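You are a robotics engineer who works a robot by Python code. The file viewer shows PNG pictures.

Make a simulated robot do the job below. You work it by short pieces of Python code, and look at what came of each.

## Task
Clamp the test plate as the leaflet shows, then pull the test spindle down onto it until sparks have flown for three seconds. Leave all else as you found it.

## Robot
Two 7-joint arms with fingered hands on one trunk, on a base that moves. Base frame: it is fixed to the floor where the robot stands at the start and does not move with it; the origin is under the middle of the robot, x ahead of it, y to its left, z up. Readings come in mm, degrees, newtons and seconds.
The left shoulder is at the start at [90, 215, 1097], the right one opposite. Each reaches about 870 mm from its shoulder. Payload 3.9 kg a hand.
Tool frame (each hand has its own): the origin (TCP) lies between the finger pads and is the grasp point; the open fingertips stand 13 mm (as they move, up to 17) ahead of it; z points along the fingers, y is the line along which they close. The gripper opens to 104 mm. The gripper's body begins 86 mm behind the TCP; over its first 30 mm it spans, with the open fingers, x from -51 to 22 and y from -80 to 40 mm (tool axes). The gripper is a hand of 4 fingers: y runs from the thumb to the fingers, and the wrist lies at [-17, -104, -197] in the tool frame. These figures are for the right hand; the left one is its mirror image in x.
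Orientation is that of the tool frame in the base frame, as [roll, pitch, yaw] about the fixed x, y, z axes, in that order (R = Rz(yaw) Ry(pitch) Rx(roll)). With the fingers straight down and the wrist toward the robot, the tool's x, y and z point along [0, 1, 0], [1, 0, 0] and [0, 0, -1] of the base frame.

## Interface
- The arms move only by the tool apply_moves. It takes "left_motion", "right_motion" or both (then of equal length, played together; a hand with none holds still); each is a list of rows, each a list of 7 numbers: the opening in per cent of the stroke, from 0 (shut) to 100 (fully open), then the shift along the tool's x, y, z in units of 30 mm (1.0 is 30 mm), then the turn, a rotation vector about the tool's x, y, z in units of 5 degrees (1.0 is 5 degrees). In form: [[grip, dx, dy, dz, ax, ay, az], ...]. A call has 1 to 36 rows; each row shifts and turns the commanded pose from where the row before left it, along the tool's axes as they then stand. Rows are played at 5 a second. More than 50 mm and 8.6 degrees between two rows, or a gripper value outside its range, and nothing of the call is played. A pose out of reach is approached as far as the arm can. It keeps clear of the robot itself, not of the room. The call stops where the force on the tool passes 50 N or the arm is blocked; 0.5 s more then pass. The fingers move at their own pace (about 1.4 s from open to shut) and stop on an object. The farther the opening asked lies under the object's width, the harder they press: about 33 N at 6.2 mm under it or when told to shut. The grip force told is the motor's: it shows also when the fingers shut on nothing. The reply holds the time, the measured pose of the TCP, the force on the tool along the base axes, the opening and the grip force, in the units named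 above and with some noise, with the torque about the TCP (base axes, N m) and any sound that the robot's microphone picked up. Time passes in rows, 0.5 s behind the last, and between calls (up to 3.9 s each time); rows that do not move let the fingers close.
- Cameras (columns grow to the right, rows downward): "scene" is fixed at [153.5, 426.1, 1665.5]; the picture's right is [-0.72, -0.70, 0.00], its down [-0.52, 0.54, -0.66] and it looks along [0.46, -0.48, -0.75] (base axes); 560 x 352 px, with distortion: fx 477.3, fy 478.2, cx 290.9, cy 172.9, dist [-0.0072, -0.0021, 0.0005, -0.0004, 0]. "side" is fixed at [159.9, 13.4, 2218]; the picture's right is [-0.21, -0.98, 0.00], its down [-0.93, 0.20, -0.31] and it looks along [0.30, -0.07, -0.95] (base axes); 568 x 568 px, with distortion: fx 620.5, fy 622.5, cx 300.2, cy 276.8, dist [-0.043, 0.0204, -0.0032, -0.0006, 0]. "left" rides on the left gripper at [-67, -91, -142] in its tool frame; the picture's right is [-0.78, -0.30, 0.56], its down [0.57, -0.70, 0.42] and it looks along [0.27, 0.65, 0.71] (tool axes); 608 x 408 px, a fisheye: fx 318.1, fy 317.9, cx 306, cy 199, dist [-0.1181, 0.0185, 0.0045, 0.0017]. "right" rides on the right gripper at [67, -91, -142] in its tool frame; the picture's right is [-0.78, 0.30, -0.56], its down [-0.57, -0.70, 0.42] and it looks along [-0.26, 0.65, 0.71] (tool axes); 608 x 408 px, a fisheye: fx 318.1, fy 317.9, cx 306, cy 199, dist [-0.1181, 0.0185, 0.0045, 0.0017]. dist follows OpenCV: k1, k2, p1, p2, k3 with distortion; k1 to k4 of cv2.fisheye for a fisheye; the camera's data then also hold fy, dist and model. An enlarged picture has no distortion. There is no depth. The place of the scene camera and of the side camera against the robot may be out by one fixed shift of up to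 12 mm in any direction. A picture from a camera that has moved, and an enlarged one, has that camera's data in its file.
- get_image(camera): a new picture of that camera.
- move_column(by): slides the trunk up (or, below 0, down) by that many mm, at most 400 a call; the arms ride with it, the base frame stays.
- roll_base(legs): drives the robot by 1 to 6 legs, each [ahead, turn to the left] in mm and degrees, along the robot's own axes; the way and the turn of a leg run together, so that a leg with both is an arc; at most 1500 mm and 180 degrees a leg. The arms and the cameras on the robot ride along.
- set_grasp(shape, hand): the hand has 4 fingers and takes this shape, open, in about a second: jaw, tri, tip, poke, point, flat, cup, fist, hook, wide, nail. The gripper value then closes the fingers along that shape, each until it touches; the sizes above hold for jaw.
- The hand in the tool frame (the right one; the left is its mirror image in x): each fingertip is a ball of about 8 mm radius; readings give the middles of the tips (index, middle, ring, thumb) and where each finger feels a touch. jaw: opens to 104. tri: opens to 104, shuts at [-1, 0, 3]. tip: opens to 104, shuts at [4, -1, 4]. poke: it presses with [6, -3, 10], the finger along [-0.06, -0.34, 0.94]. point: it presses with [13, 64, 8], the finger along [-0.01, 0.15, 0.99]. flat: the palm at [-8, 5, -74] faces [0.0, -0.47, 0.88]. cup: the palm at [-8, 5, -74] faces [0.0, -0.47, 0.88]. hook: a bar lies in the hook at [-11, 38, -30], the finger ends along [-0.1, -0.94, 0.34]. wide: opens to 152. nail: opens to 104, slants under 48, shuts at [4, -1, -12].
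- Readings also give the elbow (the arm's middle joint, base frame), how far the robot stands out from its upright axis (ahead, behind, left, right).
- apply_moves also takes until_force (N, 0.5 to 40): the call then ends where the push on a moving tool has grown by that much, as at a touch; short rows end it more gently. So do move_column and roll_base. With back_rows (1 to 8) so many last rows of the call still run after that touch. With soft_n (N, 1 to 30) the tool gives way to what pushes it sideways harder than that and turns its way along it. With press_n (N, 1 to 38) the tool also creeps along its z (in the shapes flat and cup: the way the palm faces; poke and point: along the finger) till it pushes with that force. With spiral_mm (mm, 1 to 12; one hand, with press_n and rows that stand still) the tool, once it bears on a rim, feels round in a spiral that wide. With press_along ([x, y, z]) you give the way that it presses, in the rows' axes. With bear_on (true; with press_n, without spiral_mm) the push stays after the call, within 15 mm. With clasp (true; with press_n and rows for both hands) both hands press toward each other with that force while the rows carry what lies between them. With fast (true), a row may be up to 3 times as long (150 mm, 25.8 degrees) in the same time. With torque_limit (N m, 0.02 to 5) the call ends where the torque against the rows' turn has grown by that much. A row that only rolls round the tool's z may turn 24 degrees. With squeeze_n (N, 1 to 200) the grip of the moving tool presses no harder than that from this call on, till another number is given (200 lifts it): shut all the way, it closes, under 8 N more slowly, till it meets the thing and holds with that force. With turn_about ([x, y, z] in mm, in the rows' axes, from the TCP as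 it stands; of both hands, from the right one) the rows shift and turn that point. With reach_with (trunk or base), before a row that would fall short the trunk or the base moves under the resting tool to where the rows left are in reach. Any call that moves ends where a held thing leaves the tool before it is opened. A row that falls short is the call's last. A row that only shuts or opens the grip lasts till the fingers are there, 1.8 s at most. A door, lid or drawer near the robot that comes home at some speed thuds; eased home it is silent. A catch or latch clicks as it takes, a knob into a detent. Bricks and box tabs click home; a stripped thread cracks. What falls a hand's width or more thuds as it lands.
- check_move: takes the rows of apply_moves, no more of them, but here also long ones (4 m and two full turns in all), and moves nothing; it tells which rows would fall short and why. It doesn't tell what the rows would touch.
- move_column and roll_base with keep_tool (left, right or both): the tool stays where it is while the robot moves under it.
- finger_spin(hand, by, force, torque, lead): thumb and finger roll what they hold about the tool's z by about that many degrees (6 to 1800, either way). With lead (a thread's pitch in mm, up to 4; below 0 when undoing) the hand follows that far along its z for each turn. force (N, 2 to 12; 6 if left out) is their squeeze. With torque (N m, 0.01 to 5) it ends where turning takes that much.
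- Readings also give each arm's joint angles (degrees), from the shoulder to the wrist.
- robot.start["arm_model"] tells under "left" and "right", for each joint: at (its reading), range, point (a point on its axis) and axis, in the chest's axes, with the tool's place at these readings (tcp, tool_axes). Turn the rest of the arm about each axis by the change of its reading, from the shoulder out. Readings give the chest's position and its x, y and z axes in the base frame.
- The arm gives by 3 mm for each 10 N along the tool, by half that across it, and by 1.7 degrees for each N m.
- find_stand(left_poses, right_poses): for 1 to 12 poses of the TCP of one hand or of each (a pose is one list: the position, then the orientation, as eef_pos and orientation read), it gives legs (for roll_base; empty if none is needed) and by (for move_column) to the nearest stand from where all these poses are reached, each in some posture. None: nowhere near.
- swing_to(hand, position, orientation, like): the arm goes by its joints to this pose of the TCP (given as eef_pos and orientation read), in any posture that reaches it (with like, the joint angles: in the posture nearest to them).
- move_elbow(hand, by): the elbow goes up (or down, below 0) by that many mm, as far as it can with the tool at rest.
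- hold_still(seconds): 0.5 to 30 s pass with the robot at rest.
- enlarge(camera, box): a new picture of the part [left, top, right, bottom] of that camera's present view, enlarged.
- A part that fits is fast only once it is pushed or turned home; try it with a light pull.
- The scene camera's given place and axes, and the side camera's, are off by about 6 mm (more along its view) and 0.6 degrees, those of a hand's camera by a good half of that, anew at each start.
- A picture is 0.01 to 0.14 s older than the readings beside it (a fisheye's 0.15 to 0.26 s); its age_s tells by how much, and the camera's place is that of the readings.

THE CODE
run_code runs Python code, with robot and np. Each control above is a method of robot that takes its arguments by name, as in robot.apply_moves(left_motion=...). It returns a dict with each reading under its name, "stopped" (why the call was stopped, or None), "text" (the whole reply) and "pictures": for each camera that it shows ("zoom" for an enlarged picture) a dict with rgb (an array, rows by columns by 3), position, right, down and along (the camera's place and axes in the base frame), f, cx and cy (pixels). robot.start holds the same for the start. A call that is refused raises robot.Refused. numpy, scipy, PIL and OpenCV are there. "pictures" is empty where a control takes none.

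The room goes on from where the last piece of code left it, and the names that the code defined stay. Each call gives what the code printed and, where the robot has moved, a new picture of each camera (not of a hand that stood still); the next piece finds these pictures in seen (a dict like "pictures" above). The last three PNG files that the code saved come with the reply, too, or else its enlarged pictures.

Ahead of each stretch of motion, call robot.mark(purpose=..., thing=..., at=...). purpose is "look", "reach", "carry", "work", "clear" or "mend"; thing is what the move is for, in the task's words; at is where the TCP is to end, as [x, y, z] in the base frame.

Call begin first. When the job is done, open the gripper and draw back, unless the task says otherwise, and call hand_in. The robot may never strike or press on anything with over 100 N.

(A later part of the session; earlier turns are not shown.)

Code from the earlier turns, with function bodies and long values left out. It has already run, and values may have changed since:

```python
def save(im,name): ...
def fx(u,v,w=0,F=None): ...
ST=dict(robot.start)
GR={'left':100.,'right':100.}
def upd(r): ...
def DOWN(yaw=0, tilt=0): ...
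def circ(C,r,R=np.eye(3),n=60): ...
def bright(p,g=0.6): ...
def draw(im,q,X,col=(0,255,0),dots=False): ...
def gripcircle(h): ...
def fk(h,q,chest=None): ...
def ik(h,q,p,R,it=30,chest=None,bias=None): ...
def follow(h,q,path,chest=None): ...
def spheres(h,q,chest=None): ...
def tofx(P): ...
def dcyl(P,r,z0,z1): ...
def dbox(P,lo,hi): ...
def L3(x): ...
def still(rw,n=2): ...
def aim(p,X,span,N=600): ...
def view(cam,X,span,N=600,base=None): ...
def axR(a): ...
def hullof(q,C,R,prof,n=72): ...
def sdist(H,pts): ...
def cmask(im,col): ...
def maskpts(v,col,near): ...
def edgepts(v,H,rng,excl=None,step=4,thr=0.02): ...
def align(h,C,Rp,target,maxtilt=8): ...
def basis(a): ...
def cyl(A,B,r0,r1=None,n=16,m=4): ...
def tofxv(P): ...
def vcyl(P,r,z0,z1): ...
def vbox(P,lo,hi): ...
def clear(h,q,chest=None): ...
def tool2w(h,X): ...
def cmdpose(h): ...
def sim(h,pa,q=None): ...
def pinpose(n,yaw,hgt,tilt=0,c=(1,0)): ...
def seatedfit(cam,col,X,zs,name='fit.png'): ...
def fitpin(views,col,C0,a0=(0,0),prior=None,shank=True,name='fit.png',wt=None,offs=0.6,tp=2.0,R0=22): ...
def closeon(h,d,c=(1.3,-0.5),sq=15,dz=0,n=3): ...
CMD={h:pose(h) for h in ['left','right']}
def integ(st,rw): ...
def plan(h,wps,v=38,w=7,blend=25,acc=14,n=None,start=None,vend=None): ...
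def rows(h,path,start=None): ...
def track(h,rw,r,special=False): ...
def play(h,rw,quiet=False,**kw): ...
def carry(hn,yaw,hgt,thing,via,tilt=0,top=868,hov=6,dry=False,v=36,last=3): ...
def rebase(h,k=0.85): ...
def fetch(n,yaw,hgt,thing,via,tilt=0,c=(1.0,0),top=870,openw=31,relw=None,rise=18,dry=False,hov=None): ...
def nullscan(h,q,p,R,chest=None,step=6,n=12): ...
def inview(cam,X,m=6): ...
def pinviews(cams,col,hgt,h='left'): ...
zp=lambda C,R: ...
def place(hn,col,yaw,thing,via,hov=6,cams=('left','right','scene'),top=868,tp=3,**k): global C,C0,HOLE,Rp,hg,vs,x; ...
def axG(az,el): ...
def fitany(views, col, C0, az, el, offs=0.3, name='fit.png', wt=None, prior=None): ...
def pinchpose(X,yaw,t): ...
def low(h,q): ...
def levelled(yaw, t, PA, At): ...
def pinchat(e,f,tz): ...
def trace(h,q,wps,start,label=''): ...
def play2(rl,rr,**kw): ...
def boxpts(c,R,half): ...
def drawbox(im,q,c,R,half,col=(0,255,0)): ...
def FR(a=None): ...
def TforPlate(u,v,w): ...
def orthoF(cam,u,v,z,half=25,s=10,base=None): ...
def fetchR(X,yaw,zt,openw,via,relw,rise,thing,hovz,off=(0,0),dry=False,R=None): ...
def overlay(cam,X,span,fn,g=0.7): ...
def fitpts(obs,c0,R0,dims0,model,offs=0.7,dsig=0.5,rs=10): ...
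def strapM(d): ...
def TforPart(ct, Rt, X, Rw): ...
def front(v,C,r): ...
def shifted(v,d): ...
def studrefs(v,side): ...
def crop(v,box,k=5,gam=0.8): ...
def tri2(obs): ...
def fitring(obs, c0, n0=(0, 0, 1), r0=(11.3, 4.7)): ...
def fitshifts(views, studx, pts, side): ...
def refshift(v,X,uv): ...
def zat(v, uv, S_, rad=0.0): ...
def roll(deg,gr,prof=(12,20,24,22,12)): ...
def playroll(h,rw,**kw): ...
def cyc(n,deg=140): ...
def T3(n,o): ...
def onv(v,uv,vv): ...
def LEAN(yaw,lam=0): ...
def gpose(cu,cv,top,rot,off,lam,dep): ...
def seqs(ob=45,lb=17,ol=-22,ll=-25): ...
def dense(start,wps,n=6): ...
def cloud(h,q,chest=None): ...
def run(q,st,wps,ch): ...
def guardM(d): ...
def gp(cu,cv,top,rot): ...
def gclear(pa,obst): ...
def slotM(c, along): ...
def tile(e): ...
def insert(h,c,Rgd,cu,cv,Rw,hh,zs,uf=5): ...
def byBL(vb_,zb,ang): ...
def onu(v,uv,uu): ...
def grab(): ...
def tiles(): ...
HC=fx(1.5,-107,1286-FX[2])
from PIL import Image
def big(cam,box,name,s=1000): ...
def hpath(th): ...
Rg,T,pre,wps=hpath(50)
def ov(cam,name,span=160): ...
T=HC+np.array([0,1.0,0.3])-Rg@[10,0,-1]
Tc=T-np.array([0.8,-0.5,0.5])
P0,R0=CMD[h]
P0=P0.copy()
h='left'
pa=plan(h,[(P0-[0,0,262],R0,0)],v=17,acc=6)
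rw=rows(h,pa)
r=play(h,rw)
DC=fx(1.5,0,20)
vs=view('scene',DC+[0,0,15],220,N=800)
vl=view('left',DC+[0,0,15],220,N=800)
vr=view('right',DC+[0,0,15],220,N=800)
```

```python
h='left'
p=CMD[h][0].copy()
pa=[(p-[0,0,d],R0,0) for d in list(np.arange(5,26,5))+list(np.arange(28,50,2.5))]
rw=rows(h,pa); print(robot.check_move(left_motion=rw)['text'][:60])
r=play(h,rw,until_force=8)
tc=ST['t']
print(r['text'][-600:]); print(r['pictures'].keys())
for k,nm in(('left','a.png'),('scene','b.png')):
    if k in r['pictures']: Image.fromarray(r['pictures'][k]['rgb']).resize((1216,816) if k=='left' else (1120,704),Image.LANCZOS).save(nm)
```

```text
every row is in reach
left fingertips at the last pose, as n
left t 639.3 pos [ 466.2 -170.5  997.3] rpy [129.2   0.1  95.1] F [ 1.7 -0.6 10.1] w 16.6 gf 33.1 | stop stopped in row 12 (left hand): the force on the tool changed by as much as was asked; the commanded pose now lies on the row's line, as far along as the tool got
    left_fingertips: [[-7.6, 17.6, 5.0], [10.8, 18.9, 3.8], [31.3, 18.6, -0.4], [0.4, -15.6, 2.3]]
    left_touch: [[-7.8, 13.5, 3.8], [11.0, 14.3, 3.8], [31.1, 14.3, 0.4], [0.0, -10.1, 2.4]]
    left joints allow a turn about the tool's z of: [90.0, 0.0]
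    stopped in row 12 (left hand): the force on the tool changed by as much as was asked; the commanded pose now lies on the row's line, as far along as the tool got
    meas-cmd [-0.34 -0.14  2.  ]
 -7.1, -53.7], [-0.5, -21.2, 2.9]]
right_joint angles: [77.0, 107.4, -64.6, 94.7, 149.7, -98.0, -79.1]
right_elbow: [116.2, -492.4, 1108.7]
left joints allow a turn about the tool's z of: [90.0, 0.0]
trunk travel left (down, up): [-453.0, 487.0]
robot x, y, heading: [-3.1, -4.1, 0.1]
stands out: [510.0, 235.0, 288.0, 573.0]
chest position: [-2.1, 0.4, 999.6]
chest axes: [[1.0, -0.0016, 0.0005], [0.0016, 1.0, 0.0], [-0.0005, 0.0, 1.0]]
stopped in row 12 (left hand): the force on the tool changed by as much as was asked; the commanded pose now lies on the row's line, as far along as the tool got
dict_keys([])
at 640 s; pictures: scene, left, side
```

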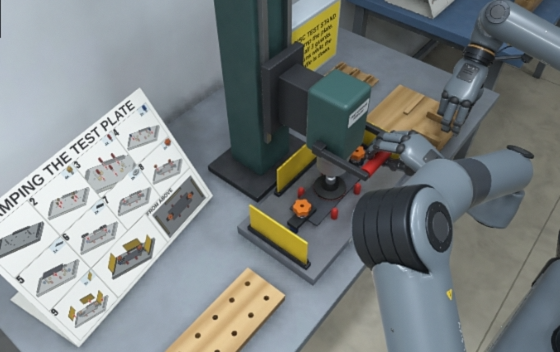

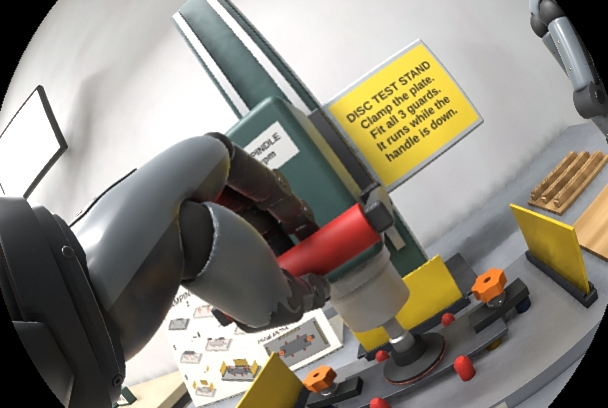

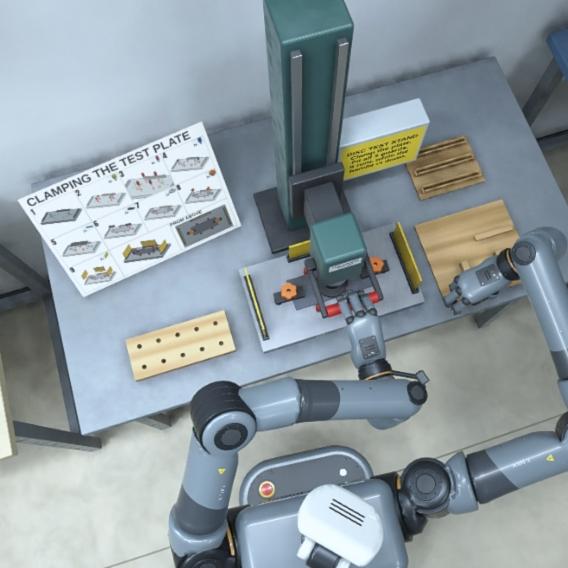

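```python
h='left'
p,Rc=CMD[h]; p=p.copy()
pa=[(p-[0,0,d],Rc,0) for d in (2,4,6)]
rw=rows(h,pa); print(robot.check_move(left_motion=rw)['text'][:160])
r=play(h,rw); tc=ST['t']
print(ST['left_joint angles'])
z=robot.enlarge(camera='left',box=[300,250,560,408]); print(z['text'][:100])
Image.fromarray(z['pictures']['zoom']['rgb']).save('a.png')
```

```text
every row is in reach
left fingertips at the last pose, as now bent (base frame): [[480.0, -176.0, 999.0], [478.0, -157.0, 999.0], [474.0, -138.0, 1002.0], [456
left t 642.7 pos [ 464.1 -171.   992.7] rpy [129.4   0.1  95.1] F [ 4.2 -0.5 13.3] w 16.5 gf 33.0 | stop None
    left_fingertips: [[-7.6, 17.6, 5.0], [10.8, 18.9, 3.8], [30.7, 20.1, -0.3], [0.4, -15.6, 2.3]]
    left_touch: [[-7.4, 14.7, 3.3], [10.7, 14.3, 3.7], [31.2, 14.2, 0.4], [-0.2, -8.7, 2.1]]
    left joints allow a turn about the tool's z of: [90.0, 0.0]
    meas-cmd [-2.44 -0.64  3.4 ]
[138.6, 15.4, -91.5, 100.4, -126.3, 100.5, -61.7]
0.88 times; it has an f, cx and cy of its own
at 643 s; pictures: scene, left, side, a.png
```

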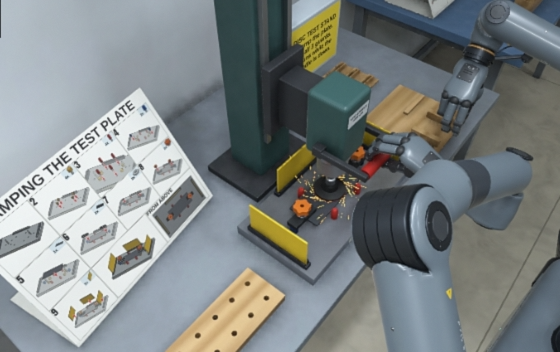

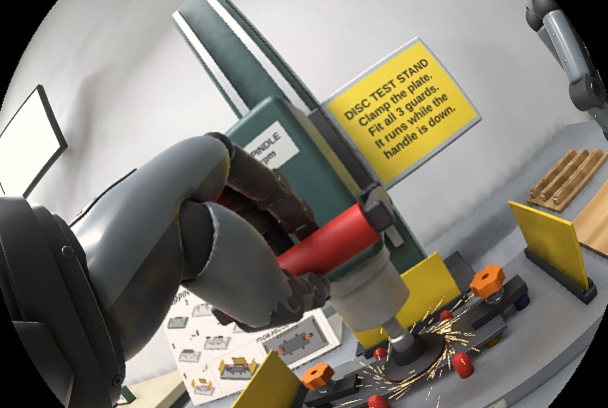

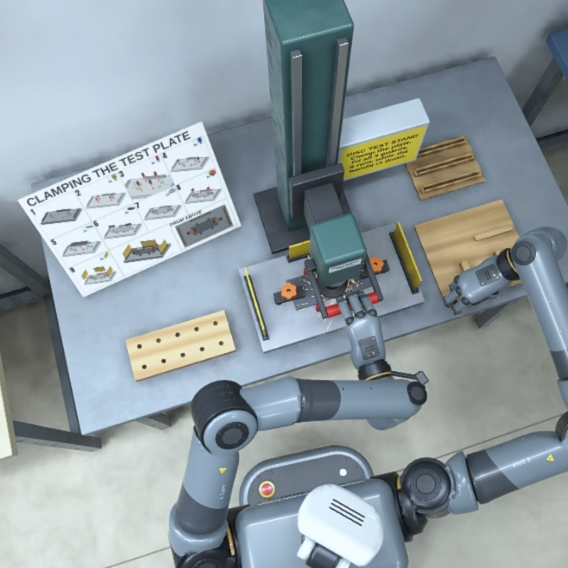

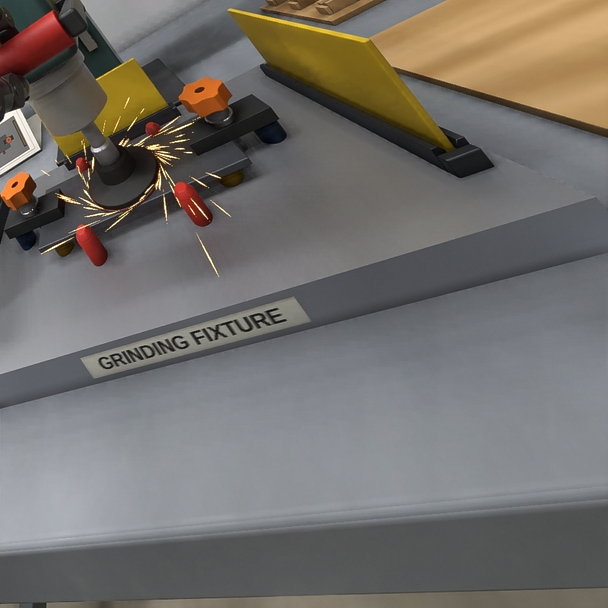

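```python
h='left'
def sparks(img):
    c=img[345:408,350:500].astype(int)
    return int(((c[...,0]>200)&(c[...,1]>165)&(c[...,0]-c[...,2]>30)&(c[...,2]>90)).sum())
print('ref',sparks(seen['left']['rgb']))
log=[];ims=[]
while True:
    g=robot.get_image(camera='left'); im=g['pictures']['left']['rgb']; ims.append(im)
    t=g.get('t')
    if t is None:
        t=upd(robot.hold_still(seconds=0.5))['t']; log.append((t-0.6,sparks(im),ST['left_wrist_force']))
        t-=0.6
    else: log.append((t,sparks(im),g.get('left_wrist_force')))
    if t>=tc+3.7 and len(log)>=2 or len(log)>15: break
print(tc,log)
Image.fromarray(np.vstack([np.hstack([i[290:408,320:540] for i in (ims[0],ims[len(ims)//2],ims[-1])])])).resize((1320,236)).save('a.png')
if min(l[1] for l in log)>25:
    robot.mark(purpose='work',thing='test spindle handle',at=[float(x) for x in P0])
    pa=plan(h,[(P0+[0,0,-1.0],R0,0)],v=22,acc=6,vend=3)
    rw=rows(h,pa); print(np.round([np.linalg.norm(x[1:4])*30 for x in rw],1))
    r=play(h,rw)
```

```text
ref 120
642.7 [(645.5, 316, [3.8, -1.0, 13.6]), (646.5, 267, [4.0, -1.1, 13.9])]
[ 6.1 11.4 16.8 20.6 20.8 20.8 20.8 20.8 20.8 20.8 20.8 20.8 20.8 20.4 16.2 10.9  5.5]
left t 651.2 pos [ 466.  -169.3 1284.4] rpy [130.5  -0.1  94.8] F [-1.4  1.2  3.4] w 15.3 gf 33.0 | stop None
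    left_fingertips: [[-7.6, 17.6, 5.0], [11.3, 17.6, 3.9], [30.6, 17.9, -0.8], [-1.0, -15.5, 2.2]]
    left_touch: [[-8.9, 12.7, 3.7], [11.4, 12.4, 3.6], [30.4, 13.1, 0.6], [-0.5, -11.4, 2.1]]
    left joints allow a turn about the tool's z of: [60.0, -40.0]
    meas-cmd [1.7  1.57 0.24]
at 651 s; pictures: scene, left, side, a.png
```

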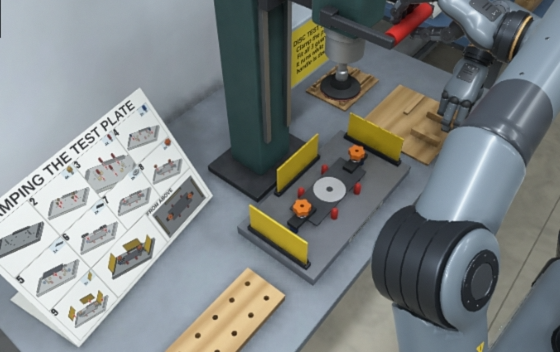

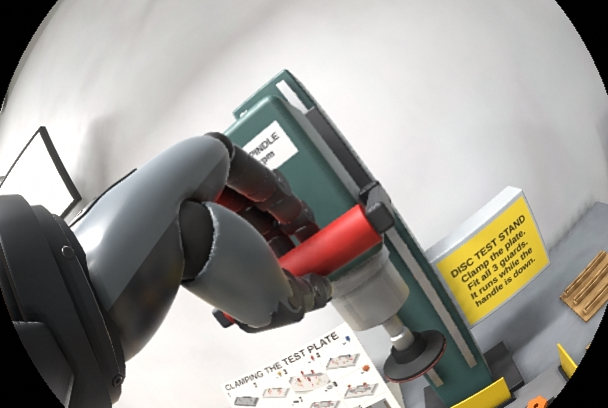

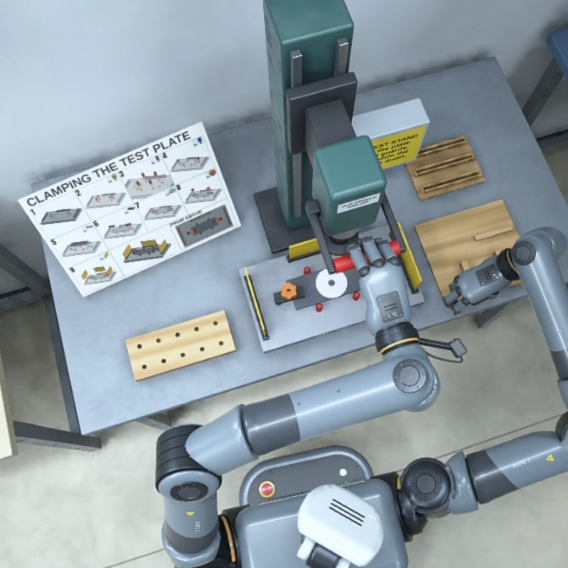

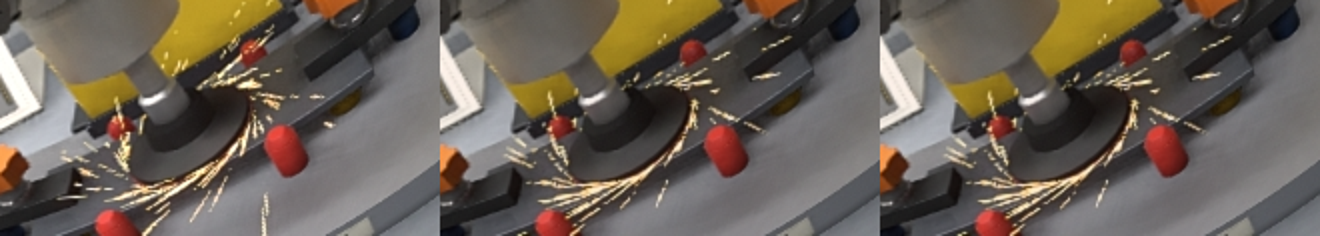

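```python
h='left'
p,Rc=CMD[h]; p=p.copy()
end=np.array([400,10,1300.])
wps=[(p-70*Rc[:,2],Rc,50),(end,DOWN(-5,45),50)]
GR[h]=46
pa=plan(h,wps,v=36,w=6,blend=30,acc=12)
print(sim(h,pa[2:]))
rw=[[46,0,0,0,0,0,0]]+rows(h,pa); print(robot.check_move(left_motion=rw)['text'][:60])
robot.mark(purpose='clear',thing='test spindle handle',at=[float(x) for x in end])
r=play(h,rw)
big('scene',[225,100,425,295],'a.png')
big('side',[230,215,435,360],'b.png')
```

```text
('clear', (68, 'hand', 'handle'), 'ikerr', np.float64(0.0), 'q', array([ 145.,   71.,  -69.,  106., -102.,   87., -114.]))
every row is in reach
left fingertips at the last pose, as n
left t 655.5 pos [ 401.5   11.3 1300.5] rpy [135.8   0.   85.3] F [ 0.5  0.2 -0.9] w 50.9 gf 0.1 | stop None
    left_fingertips: [[-10.2, 33.0, 3.5], [11.0, 33.1, 3.5], [32.3, 32.6, 0.8], [0.4, -34.3, 3.3]]
    left joints allow a turn about the tool's z of: [40.0, -80.0]
    meas-cmd [1.05 0.91 0.35]
at 655 s; pictures: scene, left, side, a.png, b.png
```

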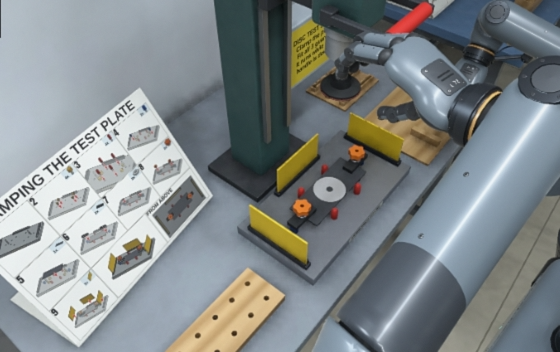

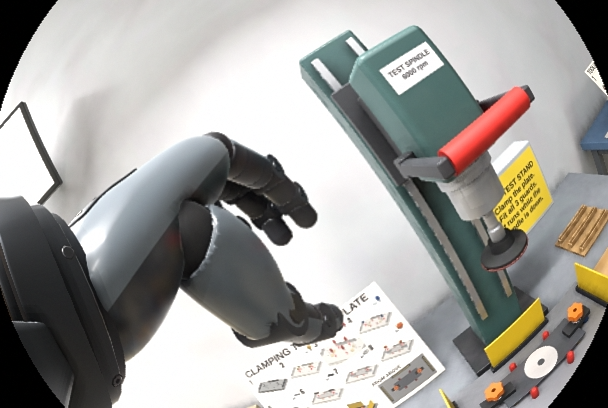

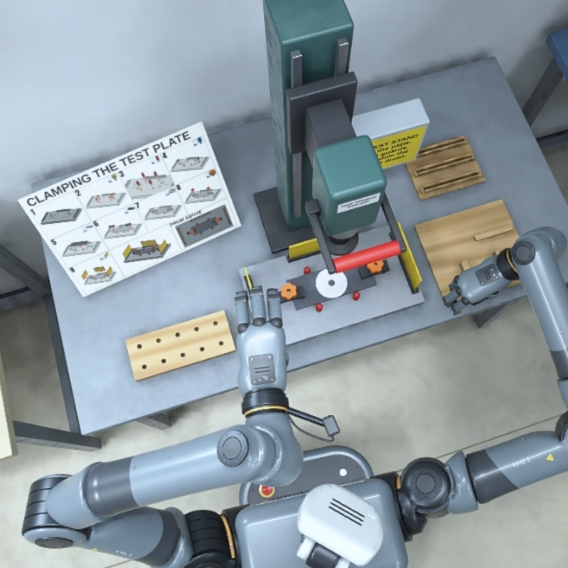

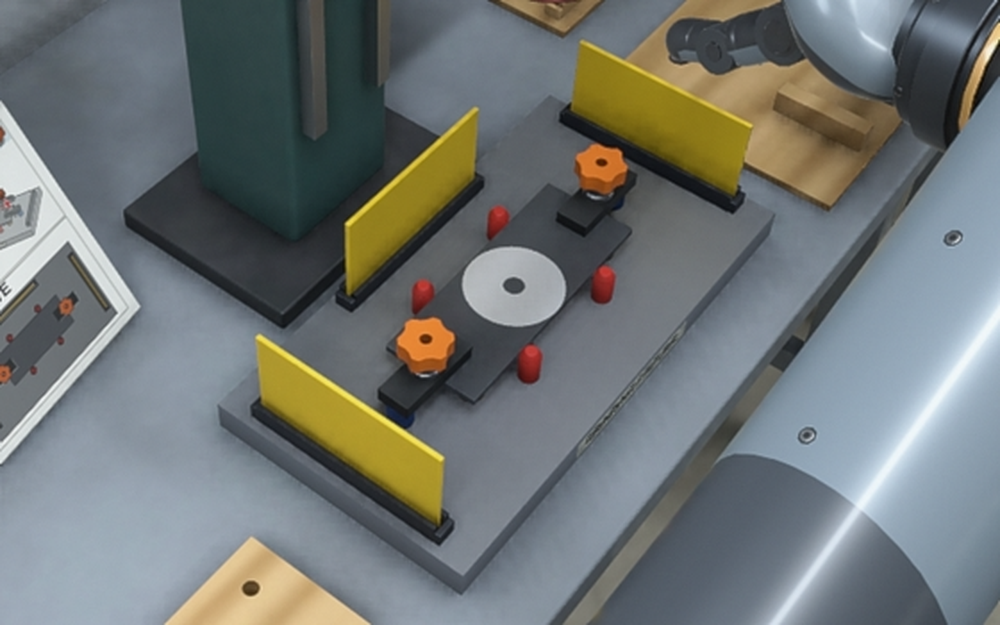

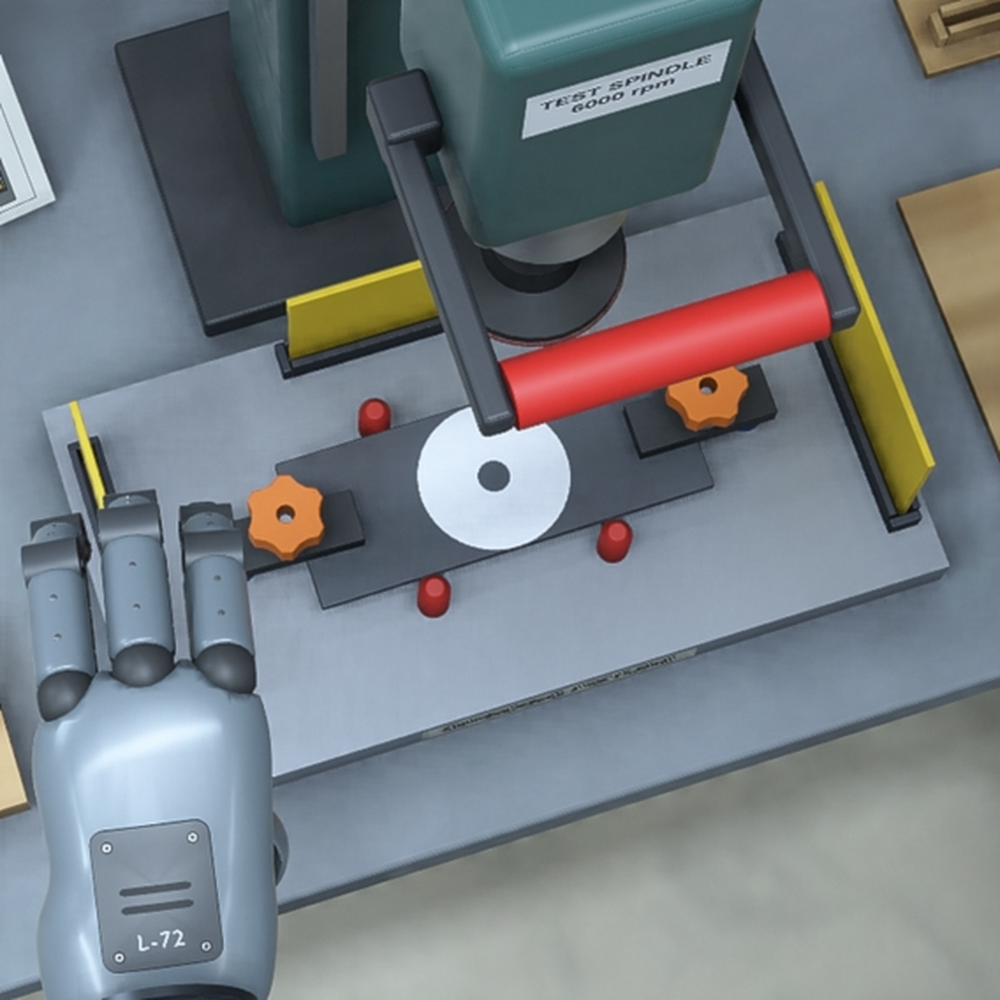

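Request:
hand_in()

```text
Handed in.
```

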